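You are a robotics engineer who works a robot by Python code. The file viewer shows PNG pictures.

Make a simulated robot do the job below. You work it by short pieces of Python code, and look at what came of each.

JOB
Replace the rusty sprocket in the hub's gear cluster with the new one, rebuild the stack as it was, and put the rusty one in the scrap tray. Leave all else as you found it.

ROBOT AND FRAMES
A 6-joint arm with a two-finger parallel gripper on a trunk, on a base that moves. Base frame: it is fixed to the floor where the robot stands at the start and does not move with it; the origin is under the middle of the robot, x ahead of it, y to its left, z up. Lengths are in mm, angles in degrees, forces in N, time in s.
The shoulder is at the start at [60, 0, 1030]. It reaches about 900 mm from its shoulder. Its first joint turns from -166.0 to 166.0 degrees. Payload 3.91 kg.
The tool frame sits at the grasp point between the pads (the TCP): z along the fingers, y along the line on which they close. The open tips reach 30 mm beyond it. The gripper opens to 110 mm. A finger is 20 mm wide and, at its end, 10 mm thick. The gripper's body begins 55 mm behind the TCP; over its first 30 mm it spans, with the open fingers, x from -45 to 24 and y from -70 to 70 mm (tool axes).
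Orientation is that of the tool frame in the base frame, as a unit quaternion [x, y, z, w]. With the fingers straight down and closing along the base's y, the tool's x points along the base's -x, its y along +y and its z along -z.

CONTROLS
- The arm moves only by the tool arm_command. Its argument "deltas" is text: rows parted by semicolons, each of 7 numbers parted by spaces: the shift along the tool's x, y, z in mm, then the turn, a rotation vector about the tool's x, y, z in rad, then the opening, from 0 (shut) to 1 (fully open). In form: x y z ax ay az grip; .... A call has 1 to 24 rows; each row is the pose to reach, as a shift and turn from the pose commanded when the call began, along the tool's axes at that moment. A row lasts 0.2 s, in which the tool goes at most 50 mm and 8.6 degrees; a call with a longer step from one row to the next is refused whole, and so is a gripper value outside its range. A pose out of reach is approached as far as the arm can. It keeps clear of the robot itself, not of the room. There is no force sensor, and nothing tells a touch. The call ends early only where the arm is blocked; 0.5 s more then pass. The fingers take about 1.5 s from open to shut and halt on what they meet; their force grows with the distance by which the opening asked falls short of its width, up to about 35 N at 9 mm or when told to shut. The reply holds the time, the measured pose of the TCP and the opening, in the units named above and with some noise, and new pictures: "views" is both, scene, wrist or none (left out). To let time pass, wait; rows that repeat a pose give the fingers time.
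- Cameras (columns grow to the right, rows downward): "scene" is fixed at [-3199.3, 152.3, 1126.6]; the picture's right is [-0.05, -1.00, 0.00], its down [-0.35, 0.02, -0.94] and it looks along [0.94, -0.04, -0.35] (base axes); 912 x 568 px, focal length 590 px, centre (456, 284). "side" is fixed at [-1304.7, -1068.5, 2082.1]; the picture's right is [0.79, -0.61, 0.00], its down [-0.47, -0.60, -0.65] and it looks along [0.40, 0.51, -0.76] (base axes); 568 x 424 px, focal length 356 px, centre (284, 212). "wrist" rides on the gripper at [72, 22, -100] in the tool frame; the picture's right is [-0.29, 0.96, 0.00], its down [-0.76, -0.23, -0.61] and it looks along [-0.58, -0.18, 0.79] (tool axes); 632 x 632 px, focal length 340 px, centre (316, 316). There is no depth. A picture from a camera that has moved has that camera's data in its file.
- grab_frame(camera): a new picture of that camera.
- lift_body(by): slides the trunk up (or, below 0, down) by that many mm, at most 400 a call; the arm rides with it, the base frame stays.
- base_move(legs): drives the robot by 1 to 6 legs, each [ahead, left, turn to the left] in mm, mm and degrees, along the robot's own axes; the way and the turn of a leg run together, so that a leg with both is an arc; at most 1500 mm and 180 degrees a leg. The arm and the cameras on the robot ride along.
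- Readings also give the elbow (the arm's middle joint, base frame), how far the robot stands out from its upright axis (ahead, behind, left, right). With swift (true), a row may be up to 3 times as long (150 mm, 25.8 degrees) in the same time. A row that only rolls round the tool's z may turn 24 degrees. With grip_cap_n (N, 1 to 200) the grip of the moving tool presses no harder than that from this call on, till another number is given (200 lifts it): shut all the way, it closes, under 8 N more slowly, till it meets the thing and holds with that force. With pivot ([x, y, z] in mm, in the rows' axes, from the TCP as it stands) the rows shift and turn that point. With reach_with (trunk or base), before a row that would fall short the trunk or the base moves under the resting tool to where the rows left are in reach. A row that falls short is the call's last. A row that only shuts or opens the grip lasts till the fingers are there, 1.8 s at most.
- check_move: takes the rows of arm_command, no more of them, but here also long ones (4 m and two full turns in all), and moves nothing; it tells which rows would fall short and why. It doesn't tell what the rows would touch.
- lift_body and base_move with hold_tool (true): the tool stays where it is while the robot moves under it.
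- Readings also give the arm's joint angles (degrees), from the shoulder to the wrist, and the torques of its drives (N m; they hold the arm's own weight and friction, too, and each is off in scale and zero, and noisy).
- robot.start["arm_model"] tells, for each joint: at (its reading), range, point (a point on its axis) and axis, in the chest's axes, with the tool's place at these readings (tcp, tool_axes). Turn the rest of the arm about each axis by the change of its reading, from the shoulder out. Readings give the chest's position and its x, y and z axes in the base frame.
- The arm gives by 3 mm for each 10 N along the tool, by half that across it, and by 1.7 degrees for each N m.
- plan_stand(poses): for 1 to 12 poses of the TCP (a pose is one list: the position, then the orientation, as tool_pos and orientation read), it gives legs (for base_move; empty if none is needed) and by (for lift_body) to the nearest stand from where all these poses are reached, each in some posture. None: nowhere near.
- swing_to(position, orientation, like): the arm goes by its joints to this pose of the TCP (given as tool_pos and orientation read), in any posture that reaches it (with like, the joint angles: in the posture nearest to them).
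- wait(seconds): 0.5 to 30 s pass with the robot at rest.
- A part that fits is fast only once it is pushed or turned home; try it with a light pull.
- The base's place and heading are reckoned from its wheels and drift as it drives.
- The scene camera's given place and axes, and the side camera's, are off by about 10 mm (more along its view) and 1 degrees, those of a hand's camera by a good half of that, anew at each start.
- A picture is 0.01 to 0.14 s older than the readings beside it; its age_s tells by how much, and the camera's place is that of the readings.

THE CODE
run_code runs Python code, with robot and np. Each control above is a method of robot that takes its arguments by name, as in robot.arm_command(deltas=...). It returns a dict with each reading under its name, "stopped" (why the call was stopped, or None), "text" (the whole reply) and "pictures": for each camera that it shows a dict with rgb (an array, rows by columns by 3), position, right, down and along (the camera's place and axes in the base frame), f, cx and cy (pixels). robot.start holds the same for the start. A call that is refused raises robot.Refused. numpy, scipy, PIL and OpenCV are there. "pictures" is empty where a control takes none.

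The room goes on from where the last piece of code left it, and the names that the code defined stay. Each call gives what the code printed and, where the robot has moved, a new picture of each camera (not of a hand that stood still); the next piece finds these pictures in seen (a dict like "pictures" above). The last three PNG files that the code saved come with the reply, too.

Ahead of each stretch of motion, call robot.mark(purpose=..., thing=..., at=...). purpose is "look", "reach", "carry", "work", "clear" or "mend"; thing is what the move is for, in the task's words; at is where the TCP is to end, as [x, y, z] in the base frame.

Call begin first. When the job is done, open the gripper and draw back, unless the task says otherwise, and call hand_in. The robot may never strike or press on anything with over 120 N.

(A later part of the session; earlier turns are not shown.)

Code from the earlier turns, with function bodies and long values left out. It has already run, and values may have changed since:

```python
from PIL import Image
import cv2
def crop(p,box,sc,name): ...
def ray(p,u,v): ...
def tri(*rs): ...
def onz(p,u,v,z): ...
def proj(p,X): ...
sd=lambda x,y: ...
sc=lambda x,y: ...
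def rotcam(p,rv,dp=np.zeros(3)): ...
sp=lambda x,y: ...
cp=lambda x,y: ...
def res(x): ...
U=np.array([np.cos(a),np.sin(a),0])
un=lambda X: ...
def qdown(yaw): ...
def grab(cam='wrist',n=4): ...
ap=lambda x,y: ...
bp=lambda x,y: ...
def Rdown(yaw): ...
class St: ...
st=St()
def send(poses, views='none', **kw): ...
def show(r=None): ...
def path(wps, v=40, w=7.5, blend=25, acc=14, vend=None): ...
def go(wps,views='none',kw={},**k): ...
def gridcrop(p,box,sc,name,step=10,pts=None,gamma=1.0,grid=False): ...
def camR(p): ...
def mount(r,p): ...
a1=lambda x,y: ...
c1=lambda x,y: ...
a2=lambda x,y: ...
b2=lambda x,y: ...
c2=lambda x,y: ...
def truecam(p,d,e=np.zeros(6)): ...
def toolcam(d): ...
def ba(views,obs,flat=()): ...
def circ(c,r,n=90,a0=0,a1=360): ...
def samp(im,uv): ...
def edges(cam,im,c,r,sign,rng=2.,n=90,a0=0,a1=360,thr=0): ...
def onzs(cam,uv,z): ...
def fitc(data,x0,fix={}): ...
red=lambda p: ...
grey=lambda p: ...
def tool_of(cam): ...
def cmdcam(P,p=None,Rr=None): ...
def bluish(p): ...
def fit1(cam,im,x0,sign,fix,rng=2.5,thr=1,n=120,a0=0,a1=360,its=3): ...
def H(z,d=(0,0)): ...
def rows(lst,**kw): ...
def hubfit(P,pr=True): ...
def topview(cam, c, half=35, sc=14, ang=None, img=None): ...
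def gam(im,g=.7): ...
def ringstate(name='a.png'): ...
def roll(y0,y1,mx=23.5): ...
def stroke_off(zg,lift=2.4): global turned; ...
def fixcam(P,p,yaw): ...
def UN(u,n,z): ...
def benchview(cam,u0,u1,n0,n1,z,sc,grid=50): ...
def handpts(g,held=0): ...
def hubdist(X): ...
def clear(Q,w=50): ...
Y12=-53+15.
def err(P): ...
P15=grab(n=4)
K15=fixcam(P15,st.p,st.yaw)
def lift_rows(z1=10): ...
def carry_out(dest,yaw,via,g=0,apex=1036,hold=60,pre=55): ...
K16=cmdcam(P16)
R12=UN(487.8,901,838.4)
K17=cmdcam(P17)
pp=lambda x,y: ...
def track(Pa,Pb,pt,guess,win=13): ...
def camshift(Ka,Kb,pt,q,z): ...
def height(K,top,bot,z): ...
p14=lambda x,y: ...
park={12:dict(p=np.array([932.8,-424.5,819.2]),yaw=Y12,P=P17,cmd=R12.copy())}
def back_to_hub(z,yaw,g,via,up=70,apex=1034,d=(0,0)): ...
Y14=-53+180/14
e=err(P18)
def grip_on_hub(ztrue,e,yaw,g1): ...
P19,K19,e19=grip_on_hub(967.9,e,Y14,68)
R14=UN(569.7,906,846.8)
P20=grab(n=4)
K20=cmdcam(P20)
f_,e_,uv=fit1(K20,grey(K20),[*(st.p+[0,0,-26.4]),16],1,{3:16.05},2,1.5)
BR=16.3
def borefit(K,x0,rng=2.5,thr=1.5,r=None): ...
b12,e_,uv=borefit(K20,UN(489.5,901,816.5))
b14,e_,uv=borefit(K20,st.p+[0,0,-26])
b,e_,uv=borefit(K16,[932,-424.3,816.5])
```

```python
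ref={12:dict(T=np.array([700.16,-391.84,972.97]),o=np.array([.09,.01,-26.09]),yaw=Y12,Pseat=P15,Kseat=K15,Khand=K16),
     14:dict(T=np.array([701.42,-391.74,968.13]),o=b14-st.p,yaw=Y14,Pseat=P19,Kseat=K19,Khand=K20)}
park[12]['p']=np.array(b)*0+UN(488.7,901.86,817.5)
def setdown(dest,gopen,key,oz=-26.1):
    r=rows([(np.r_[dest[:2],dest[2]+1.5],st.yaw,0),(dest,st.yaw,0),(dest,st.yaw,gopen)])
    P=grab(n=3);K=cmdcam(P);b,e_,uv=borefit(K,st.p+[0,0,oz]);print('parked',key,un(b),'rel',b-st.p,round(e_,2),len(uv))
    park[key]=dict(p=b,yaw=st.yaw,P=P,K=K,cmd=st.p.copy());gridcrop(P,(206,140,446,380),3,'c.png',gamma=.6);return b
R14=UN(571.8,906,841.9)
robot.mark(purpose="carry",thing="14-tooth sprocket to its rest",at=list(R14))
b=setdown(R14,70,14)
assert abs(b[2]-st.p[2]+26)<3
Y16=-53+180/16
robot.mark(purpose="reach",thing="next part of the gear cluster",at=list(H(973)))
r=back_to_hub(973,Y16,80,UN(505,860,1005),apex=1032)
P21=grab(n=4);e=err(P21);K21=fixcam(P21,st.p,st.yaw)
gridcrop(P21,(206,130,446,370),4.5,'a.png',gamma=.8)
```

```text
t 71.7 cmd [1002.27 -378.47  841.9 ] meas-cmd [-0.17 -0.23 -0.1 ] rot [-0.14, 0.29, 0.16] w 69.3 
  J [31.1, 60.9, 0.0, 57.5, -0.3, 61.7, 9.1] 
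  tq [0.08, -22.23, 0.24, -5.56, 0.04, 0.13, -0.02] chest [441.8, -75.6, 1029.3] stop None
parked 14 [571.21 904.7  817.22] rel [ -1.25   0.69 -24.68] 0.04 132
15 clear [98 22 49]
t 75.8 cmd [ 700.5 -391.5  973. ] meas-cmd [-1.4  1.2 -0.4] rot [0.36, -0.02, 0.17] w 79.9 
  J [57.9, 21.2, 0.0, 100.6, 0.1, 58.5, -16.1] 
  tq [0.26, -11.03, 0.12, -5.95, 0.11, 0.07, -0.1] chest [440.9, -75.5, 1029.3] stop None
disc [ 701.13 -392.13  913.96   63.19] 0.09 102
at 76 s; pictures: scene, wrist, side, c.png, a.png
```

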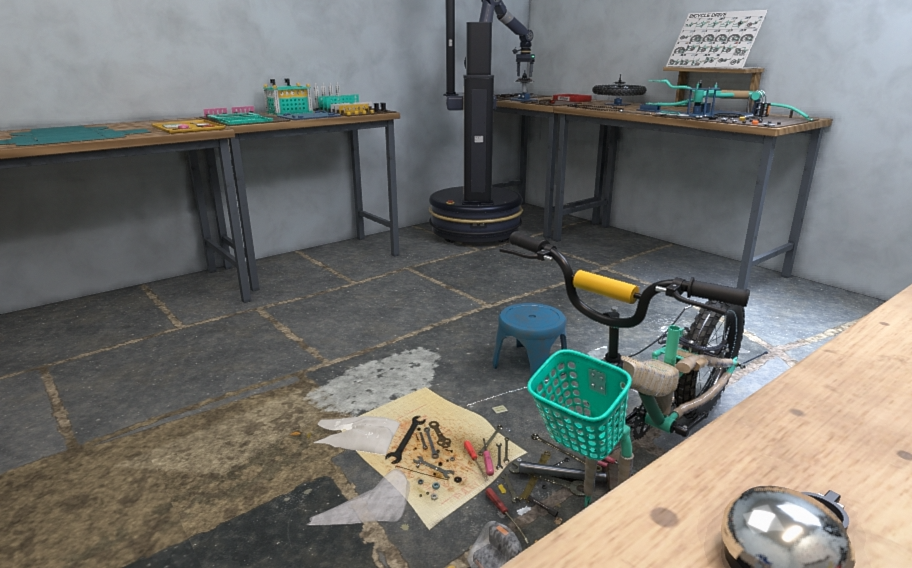

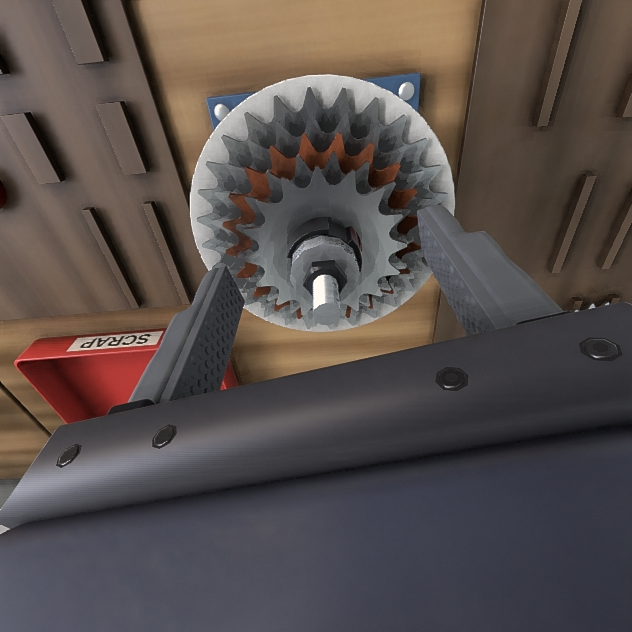

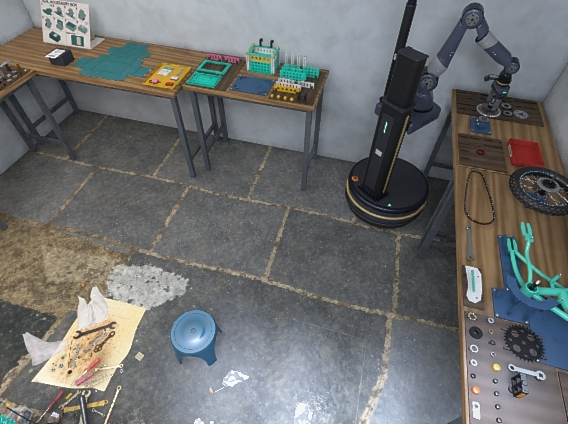

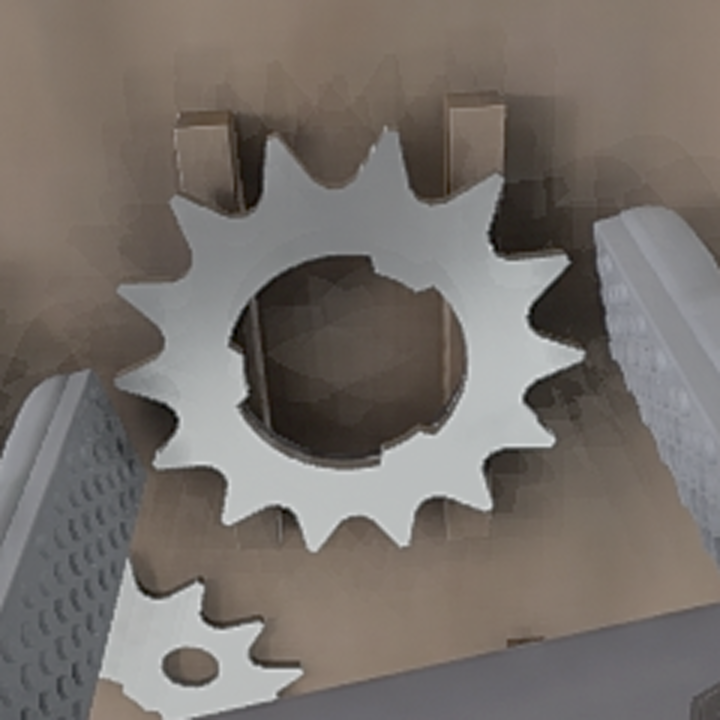

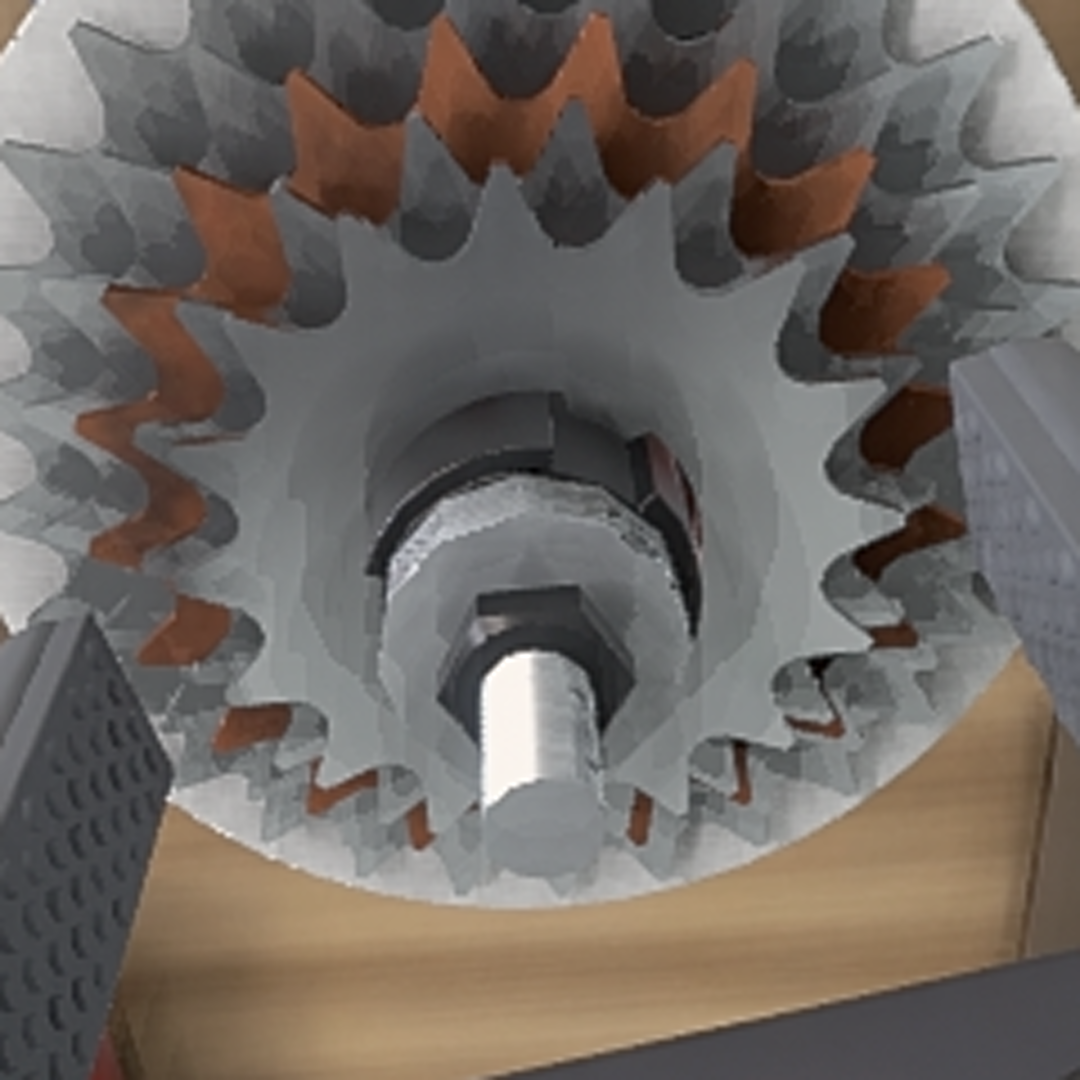

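```python
robot.mark(purpose="reach",thing="16-tooth sprocket",at=list(H(962.9)+e))
P22,K22,e22=grip_on_hub(962.9,e,Y16,76)
assert 66<st.r['width']<70.5
T=st.p-e22
R16=UN(544.6,798.5,846)
robot.mark(purpose="carry",thing="16-tooth sprocket to its rest",at=list(R16))
r=carry_out(R16,Y16,UN(490,785,1010))
P23=grab(n=4);K23=cmdcam(P23)
b,e_,uv=borefit(K23,st.p+[0,0,-26]);print(un(b),b-st.p,e_,len(uv))
ref[16]=dict(T=T,o=b-st.p,yaw=Y16,Pseat=P22,Kseat=K22,Khand=K23)
for k in (12,14):
    b_,e_,uv=borefit(K23,park[k]['p']);print(k,un(b_),e_,len(uv))
gridcrop(P23,(226,160,426,360),5.5,'b.png',gamma=.5)
Image.fromarray(benchview(K23,450,650,720,940,812,5,grid=20)).save('c.png')
```

```text
t 77.7 cmd [ 701.13 -392.13  961.56] meas-cmd [0.27 0.03 0.84] rot [0.19, 0.17, 0.02] w 67.9 
  J [57.7, 22.4, 0.0, 101.2, 0.0, 56.6, -15.9] 
  tq [0.23, -11.59, 0.2, -5.22, 0.11, 0.13, -0.06] chest [440.9, -75.5, 1029.3] stop None
disc [ 700.87 -391.91  913.4    63.19] 0.06 98
true tcp [ 700.76 -391.72  963.46]
14 clear [72 22 77]
t 81.3 cmd [ 915.79 -309.07  846.  ] meas-cmd [1.51 0.27 0.  ] rot [0.19, 0.17, 0.02] w 67.9 
  J [29.3, 47.3, 0.0, 84.9, 0.1, 47.9, 12.4] 
  tq [0.87, -18.38, 0.21, -4.36, 0.07, 0.2, -0.09] chest [441.6, -75.5, 1029.3] stop None
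[544.59 797.91 819.86] [ -0.36   0.46 -26.14] 0.046141803999550035 135
Traceback (most recent call last):
  File "code42", line 4, in borefit
    f_,e_,uv=fit1(K,grey(K),[*x0,BR],1,{3:r or BR},rng,thr,n=180,its=2)
             ~~~~^^^^^^^^^^^^^^^^^^^^^^^^^^^^^^^^^^^^^^^^^^^^^^^^^^^^^^
  File "code14", line 17, in fit1
    uv=edges(cam,im,x_[:3],x_[3],sign,rng if it==0 else min(rng,1.5),n=n,thr=thr,a0=a0,a1=a1);x_,e=fitc([(cam,uv)],x_,fix)
                                                                                                   ~~~~^^^^^^^^^^^^^^^^^^^
  File "code12", line 22, in fitc
    o=least_squares(f,np.array(x0,float)[idx],loss='soft_l1',f_scale=.2);return full(o.x),np.median(np.abs(o.fun))
  File "code12", line 21, in f
    x_=full(y);return np.concatenate([np.linalg.norm(onzs(cam,uv,x_[2])[:,:2]-x_[:2],axis=1)-x_[3] for cam,uv in data])
                                                     ~~~~~~~~~~~~~~~~~~^^^^^^
IndexError: too many indices for array: array is 1-dimensional, but 2 were indexed
at 81 s; pictures: scene, wrist, side, a.png
```

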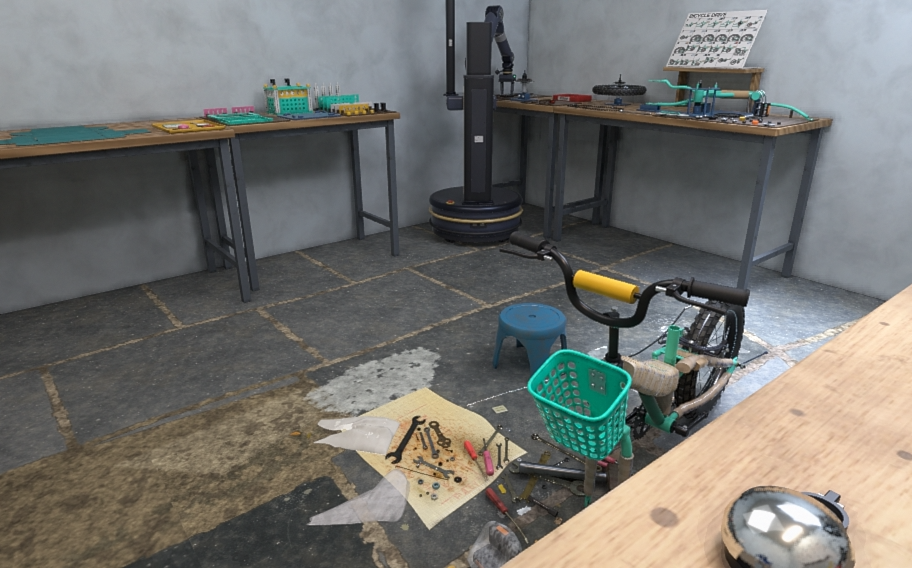

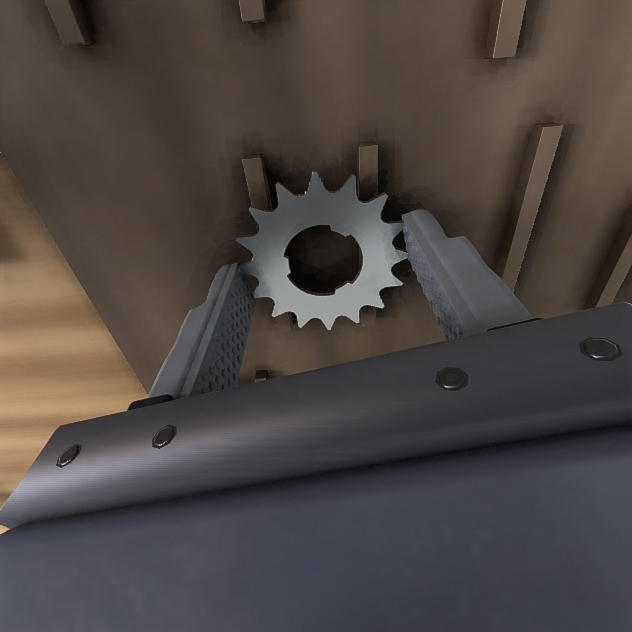

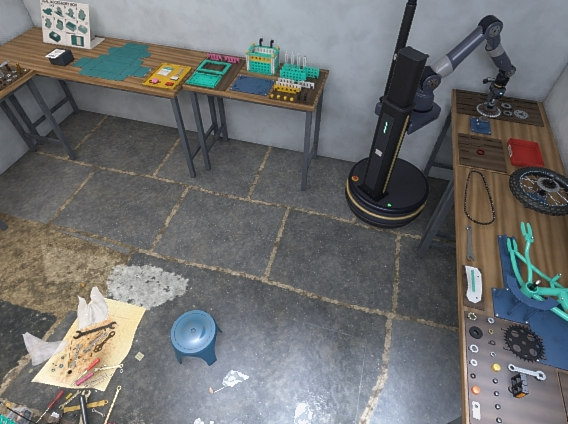

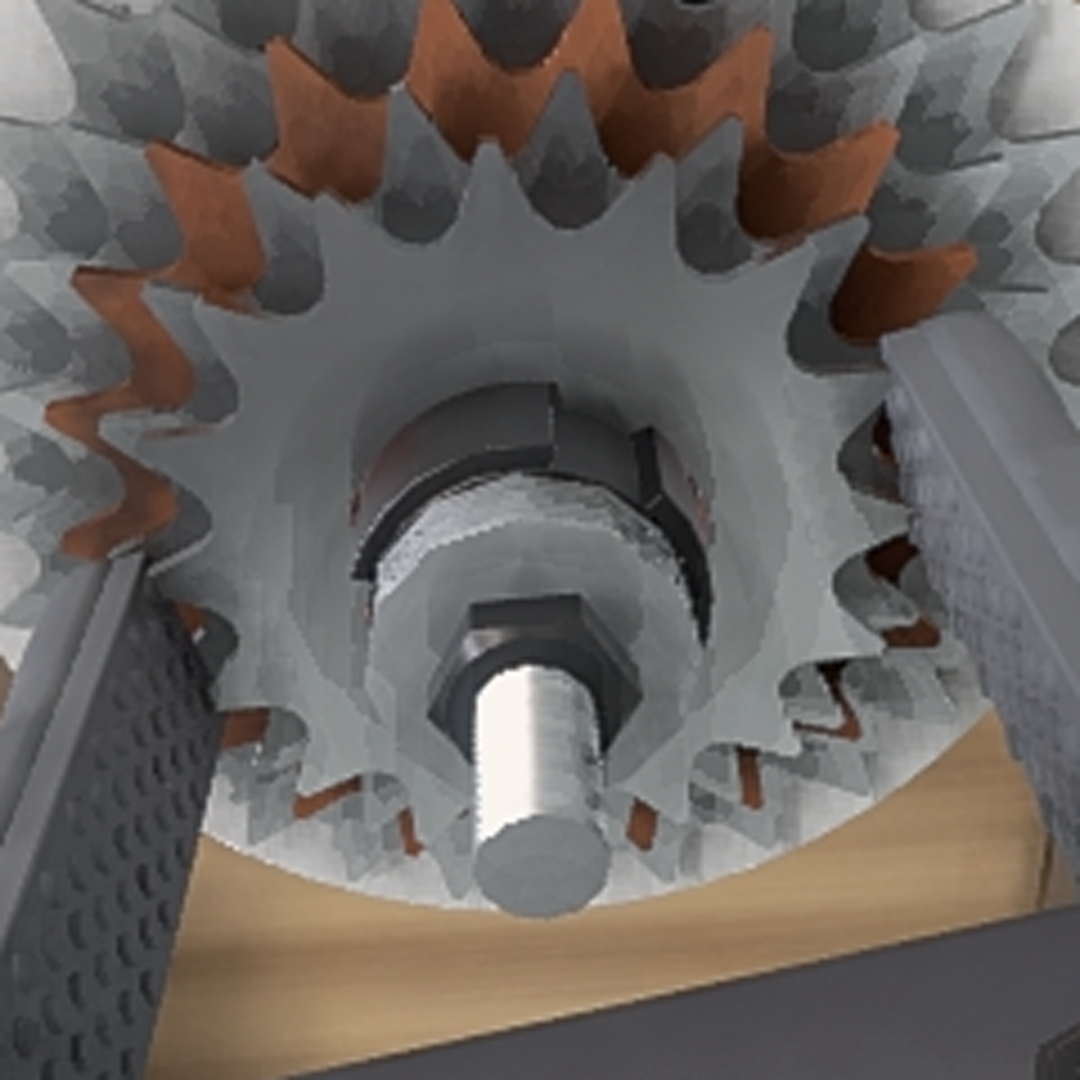

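```python
ims=[gam(cv2.resize(P['rgb'][215:305,279:369],None,fx=7,fy=7,interpolation=cv2.INTER_CUBIC),.45) for P in (P20,P23)]
Image.fromarray(np.hstack(ims)).save('b.png')
Image.fromarray(benchview(K23,450,650,710,890,812,5,grid=20)).save('c.png')
```

```text
at 81 s; pictures: b.png, c.png
```

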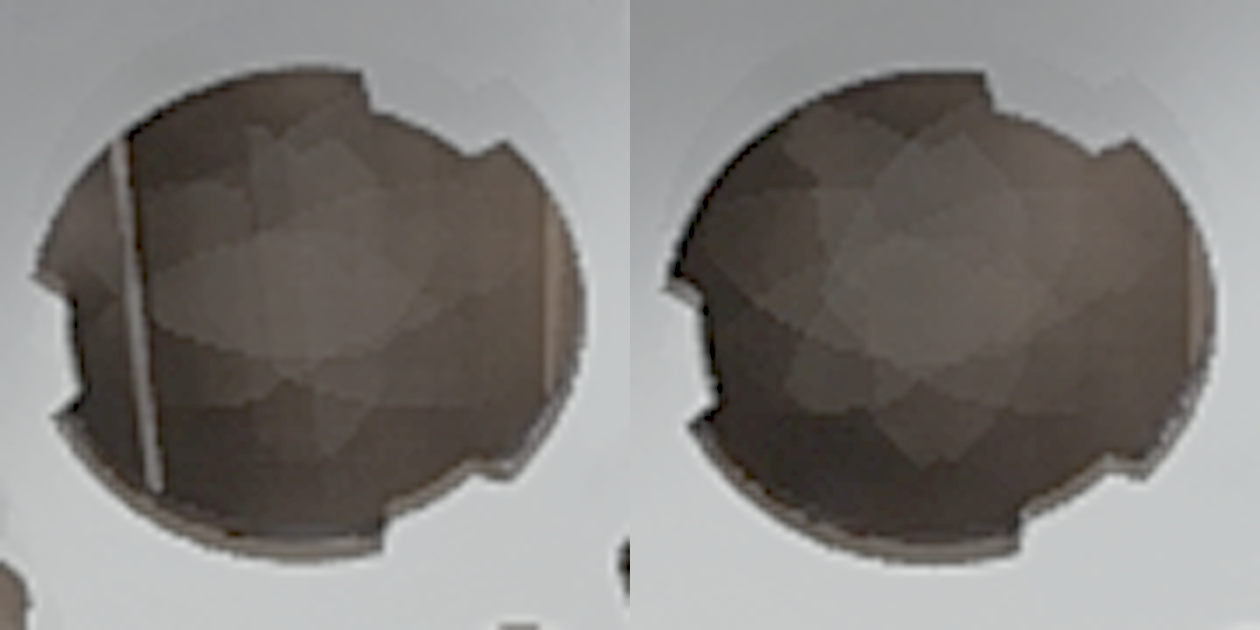

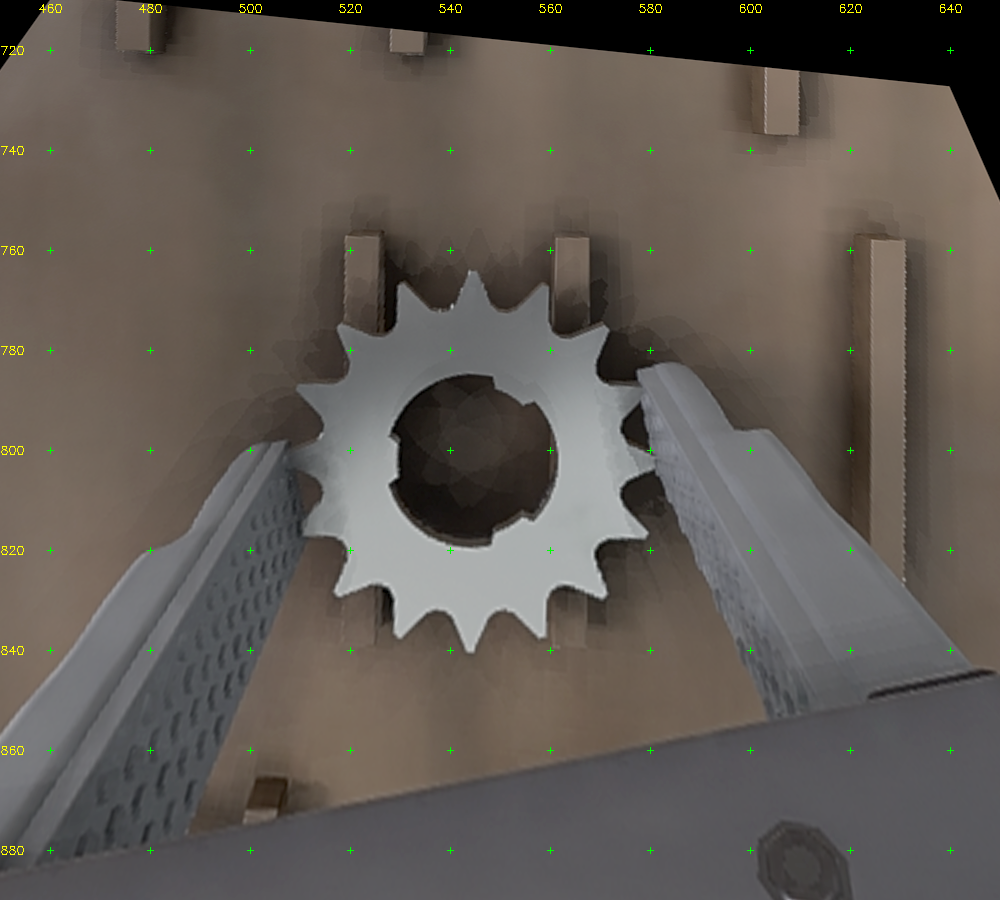

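```python
R16=UN(543.8,798.7,840.0)
robot.mark(purpose="carry",thing="16-tooth sprocket to its rest",at=list(R16))
b=setdown(R16,79,16)
assert abs(b[2]-st.p[2]+26)<4.5
Y18=-53+10.
robot.mark(purpose="reach",thing="next part of the gear cluster",at=list(H(971)))
r=back_to_hub(971,Y18,70,UN(490,785,1005),apex=1032)
P24=grab(n=4);e=err(P24);K24=fixcam(P24,st.p,st.yaw)
gridcrop(P24,(206,130,446,370),4.5,'a.png',gamma=.8)
Image.fromarray(gam(topview(K24,H(934.7),30,18))).save('b.png')
```

```text
t 82.2 cmd [ 915.27 -309.71  840.  ] meas-cmd [-1.77 -0.49 -0.8 ] rot [0.19, 0.17, 0.02] w 79.2 
  J [29.6, 47.9, 0.0, 85.1, 0.1, 47.1, 12.1] 
  tq [0.37, -18.52, 0.13, -4.24, 0.04, 0.1, -0.03] chest [441.6, -75.5, 1029.2] stop None
parked 16 [544.85 797.45 817.99] rel [  0.09   1.63 -22.01] 0.05 135
14 clear [72 15 78]
t 85.4 cmd [ 700.5 -391.5  971. ] meas-cmd [-0.5 -1.3 -0.8] rot [0.21, -0.08, 0.29] w 70.7 
  J [58.0, 21.4, 0.0, 101.0, 0.2, 57.7, -15.3] 
  tq [-0.04, -12.19, 0.09, -5.05, 0.08, 0.15, -0.05] chest [440.9, -75.5, 1029.3] stop None
disc [ 701.43 -392.05  915.16   63.19] 0.09 102
at 85 s; pictures: scene, wrist, side, c.png, a.png, b.png
```

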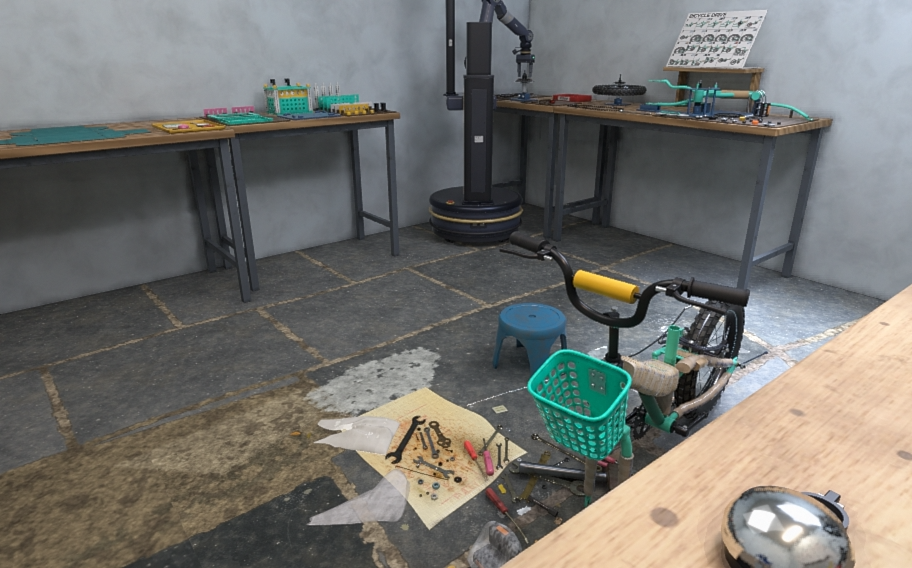

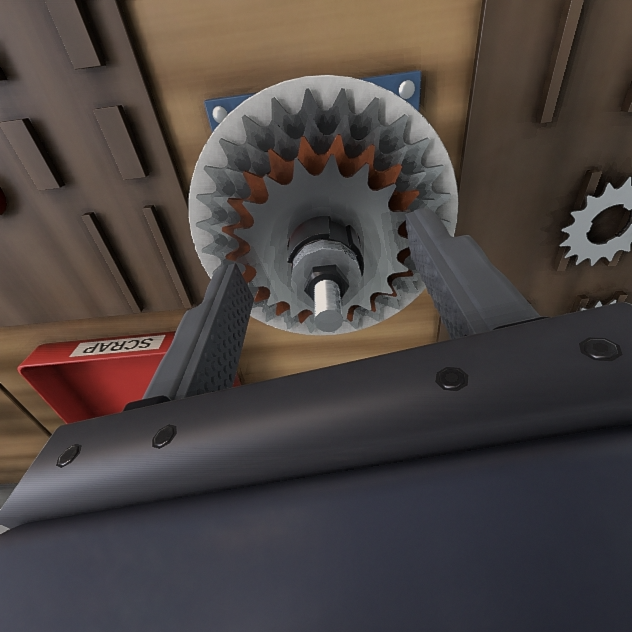

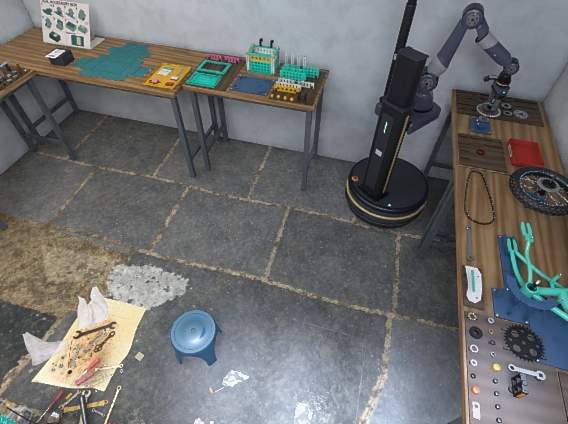

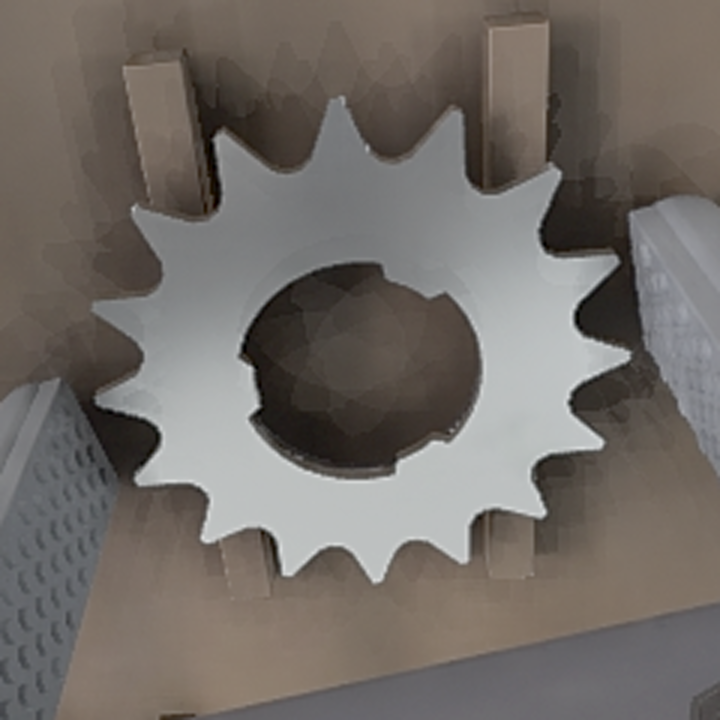

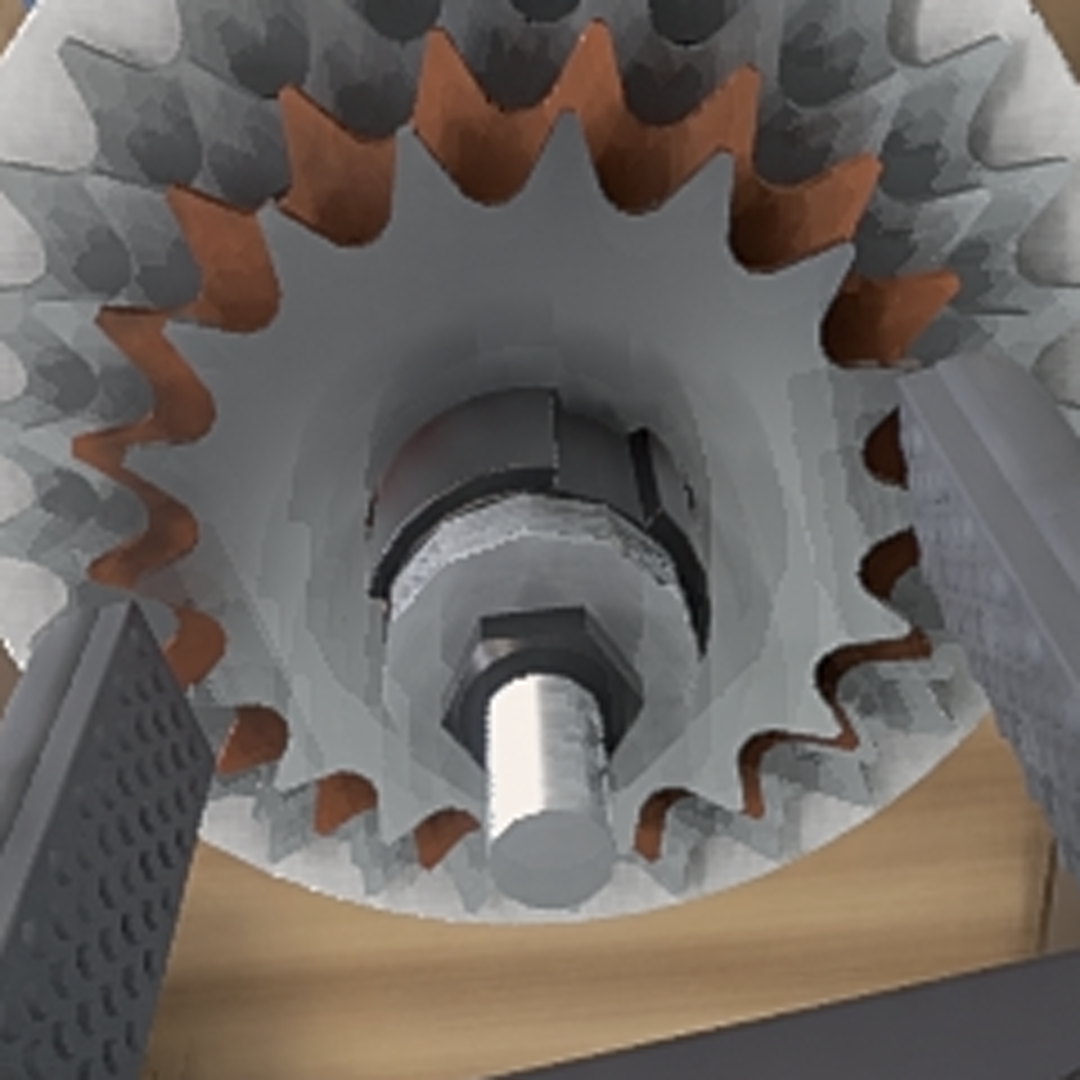

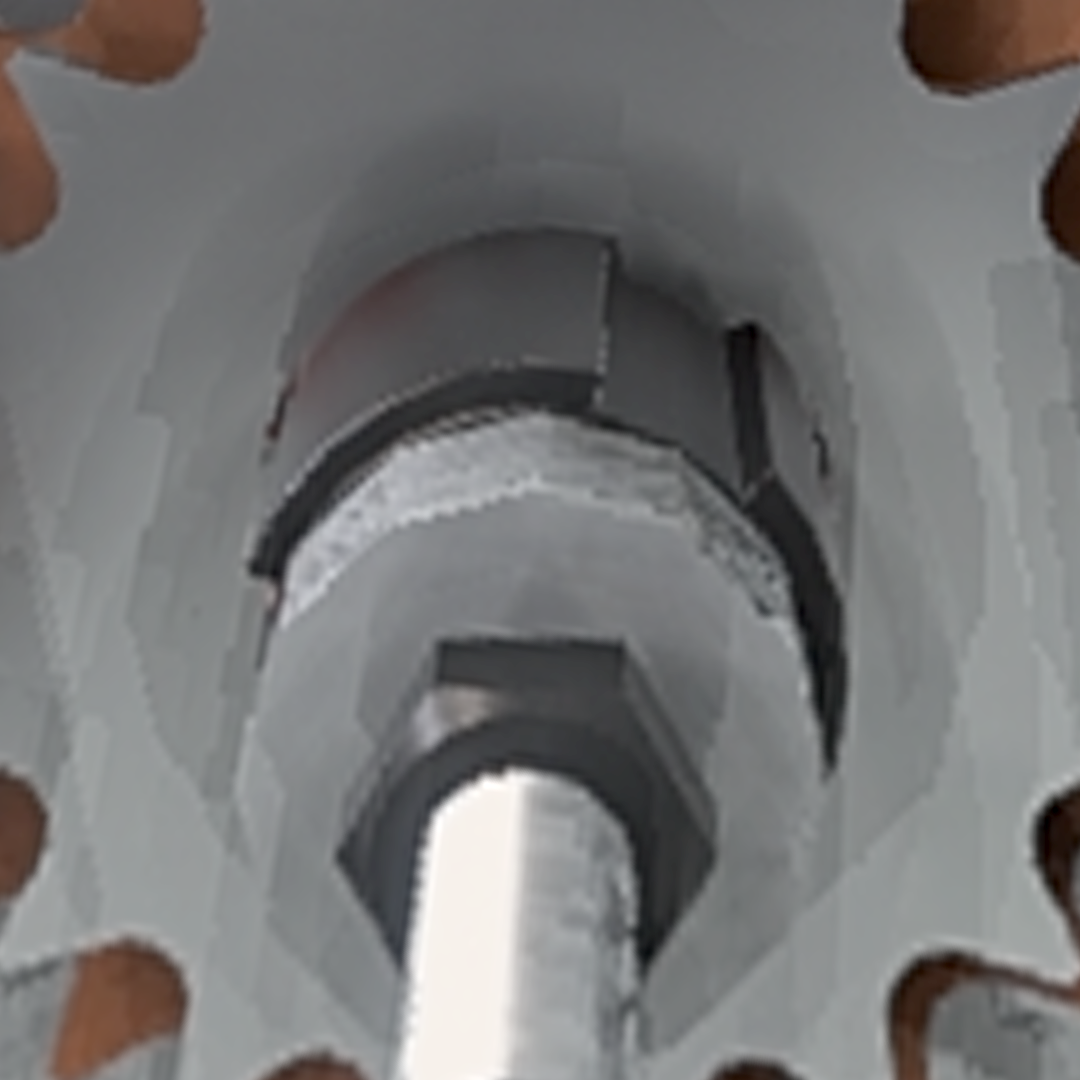

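```python
robot.mark(purpose="reach",thing="18-tooth sprocket",at=list(H(957.9)+e))
G=H(957.9)+e;p0=st.p.copy()
r=rows([(np.r_[G[:2],p0[2]-2],Y18,88),(np.r_[G[:2],p0[2]-5],Y18,88),(np.r_[G[:2],p0[2]-8.5],Y18,88),(G+[0,0,1.5],Y18,88),(G,Y18,88),(G,Y18,0)])
P25=grab(n=4);e25=err(P25);T=st.p-e25;print('true tcp',T);K25=fixcam(P25,st.p,st.yaw)
gridcrop(P25,(206,140,446,380),4.5,'a.png',gamma=.8)
assert 74<st.r['width']<79
R18=UN(504,667.5,845)
robot.mark(purpose="carry",thing="18-tooth sprocket to its rest",at=list(R18))
r=carry_out(R18,Y18,UN(470,680,1010),hold=80)
P26=grab(n=4);K26=cmdcam(P26)
b,e_,uv=borefit(K26,st.p+[0,0,-26]);print(un(b),b-st.p,e_,len(uv))
ref[18]=dict(T=T,o=b-st.p,yaw=Y18,Pseat=P25,Kseat=K25,Khand=K26)
Image.fromarray(benchview(K26,420,620,590,770,812,5,grid=20)).save('c.png')
```

```text
t 87.9 cmd [ 701.43 -392.05  957.76] meas-cmd [-2.03 -0.35  0.84] rot [-0.08, -0.21, 0.33] w 76.0 
  J [58.0, 22.6, 0.0, 101.8, 0.1, 55.3, -15.2] 
  tq [1.53, -11.75, 0.11, -5.01, -0.42, 0.46, -0.1] chest [441.2, -75.4, 1029.3] stop None
disc [ 701.84 -391.63  913.61   63.19] 0.06 97
true tcp [ 700.09 -391.92  959.45]
14 clear [ 44  15 119]
t 91.3 cmd [ 804.45 -228.99  845.  ] meas-cmd [-1.85  2.09  0.4 ] rot [-0.15, -0.06, 0.33] w 76.0 
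  J [26.8, 34.1, 0.0, 112.8, -0.3, 33.0, 16.3] 
  tq [0.73, -12.8, 0.11, -3.42, 0.14, 0.25, -0.08] chest [441.3, -75.3, 1029.3] stop None
[504.05 667.35 818.31] [ -0.05   0.15 -26.69] 0.04013121973281386 135
at 91 s; pictures: scene, wrist, side, a.png, c.png
```

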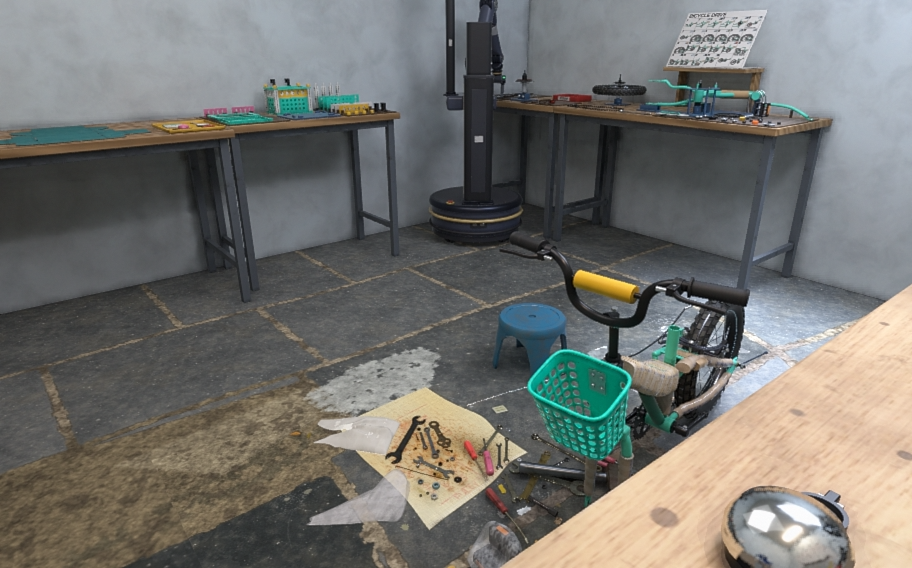

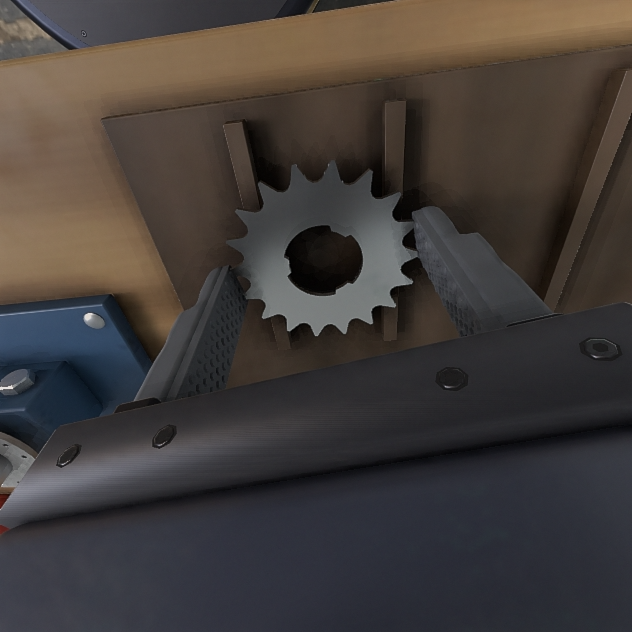

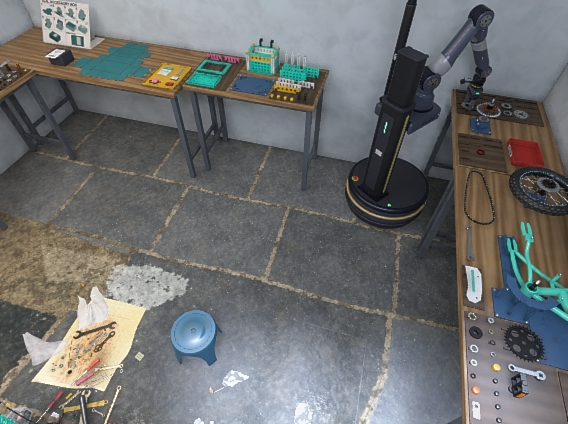

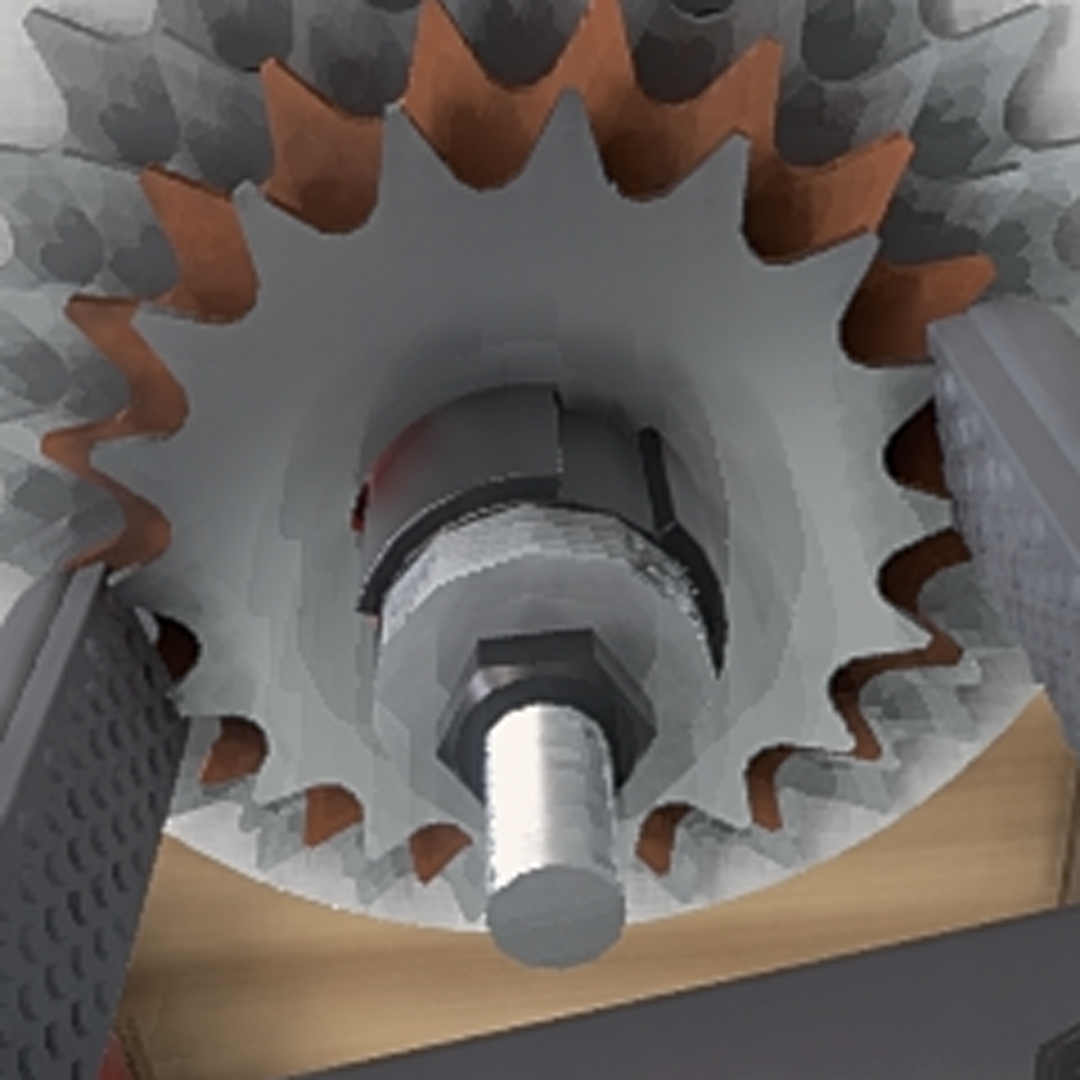

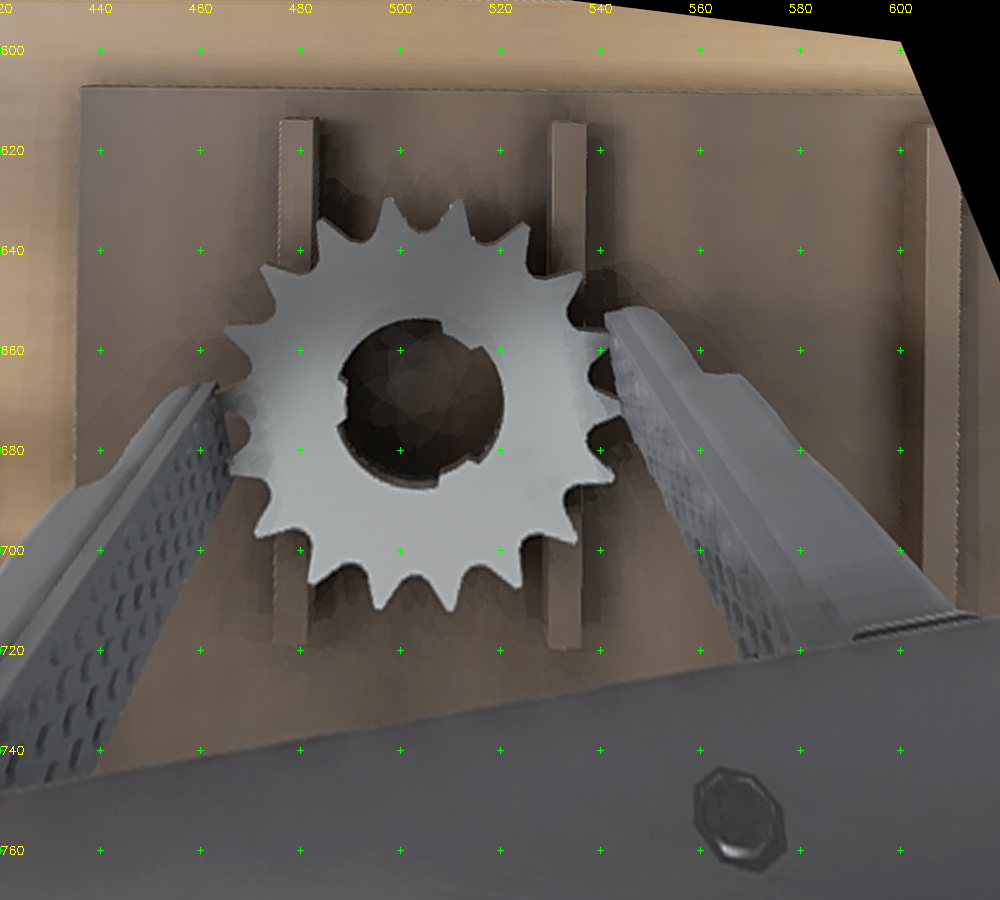

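```python
R18=UN(506,667.5,840.7)
robot.mark(purpose="carry",thing="18-tooth sprocket to its rest",at=list(R18))
b=setdown(R18,88,18)
assert abs(b[2]-st.p[2]+26.5)<4.5
Y21=-53.
robot.mark(purpose="reach",thing="rusty sprocket",at=list(H(963)))
r=back_to_hub(963,Y21,100,UN(470,680,1005),apex=1032)
P27=grab(n=4);e=err(P27);K27=fixcam(P27,st.p,st.yaw)
gridcrop(P27,(186,110,466,390),4,'a.png',gamma=.8)
Image.fromarray(gam(topview(K27,H(927.6),52,10))).save('b.png')
```

```text
t 92.2 cmd [ 806.04 -227.79  840.7 ] meas-cmd [-1.24 -0.71  0.7 ] rot [-0.21, 0.08, 0.29] w 88.2 
  J [26.4, 34.9, 0.0, 112.6, -0.3, 32.4, 16.7] 
  tq [-0.08, -12.71, 0.23, -2.94, 0.05, 0.21, -0.01] chest [441.3, -75.2, 1029.3] stop None
parked 18 [505.7  667.12 813.98] rel [ -0.46   0.13 -26.72] 0.04 135
13 clear [ 46  10 117]
t 95.2 cmd [ 700.5 -391.5  963. ] meas-cmd [-2.6  0.8 -0.6] rot [-0.05, 0.15, -0.08] w 100.4 
  J [57.9, 22.1, 0.0, 101.5, -0.1, 56.5, -4.7] 
  tq [-0.21, -12.2, 0.17, -5.29, 0.04, 0.12, -0.03] chest [440.9, -75.6, 1029.3] stop None
disc [ 702.42 -392.11  914.34   63.19] 0.08 105
at 95 s; pictures: scene, wrist, side, c.png, a.png, b.png
```

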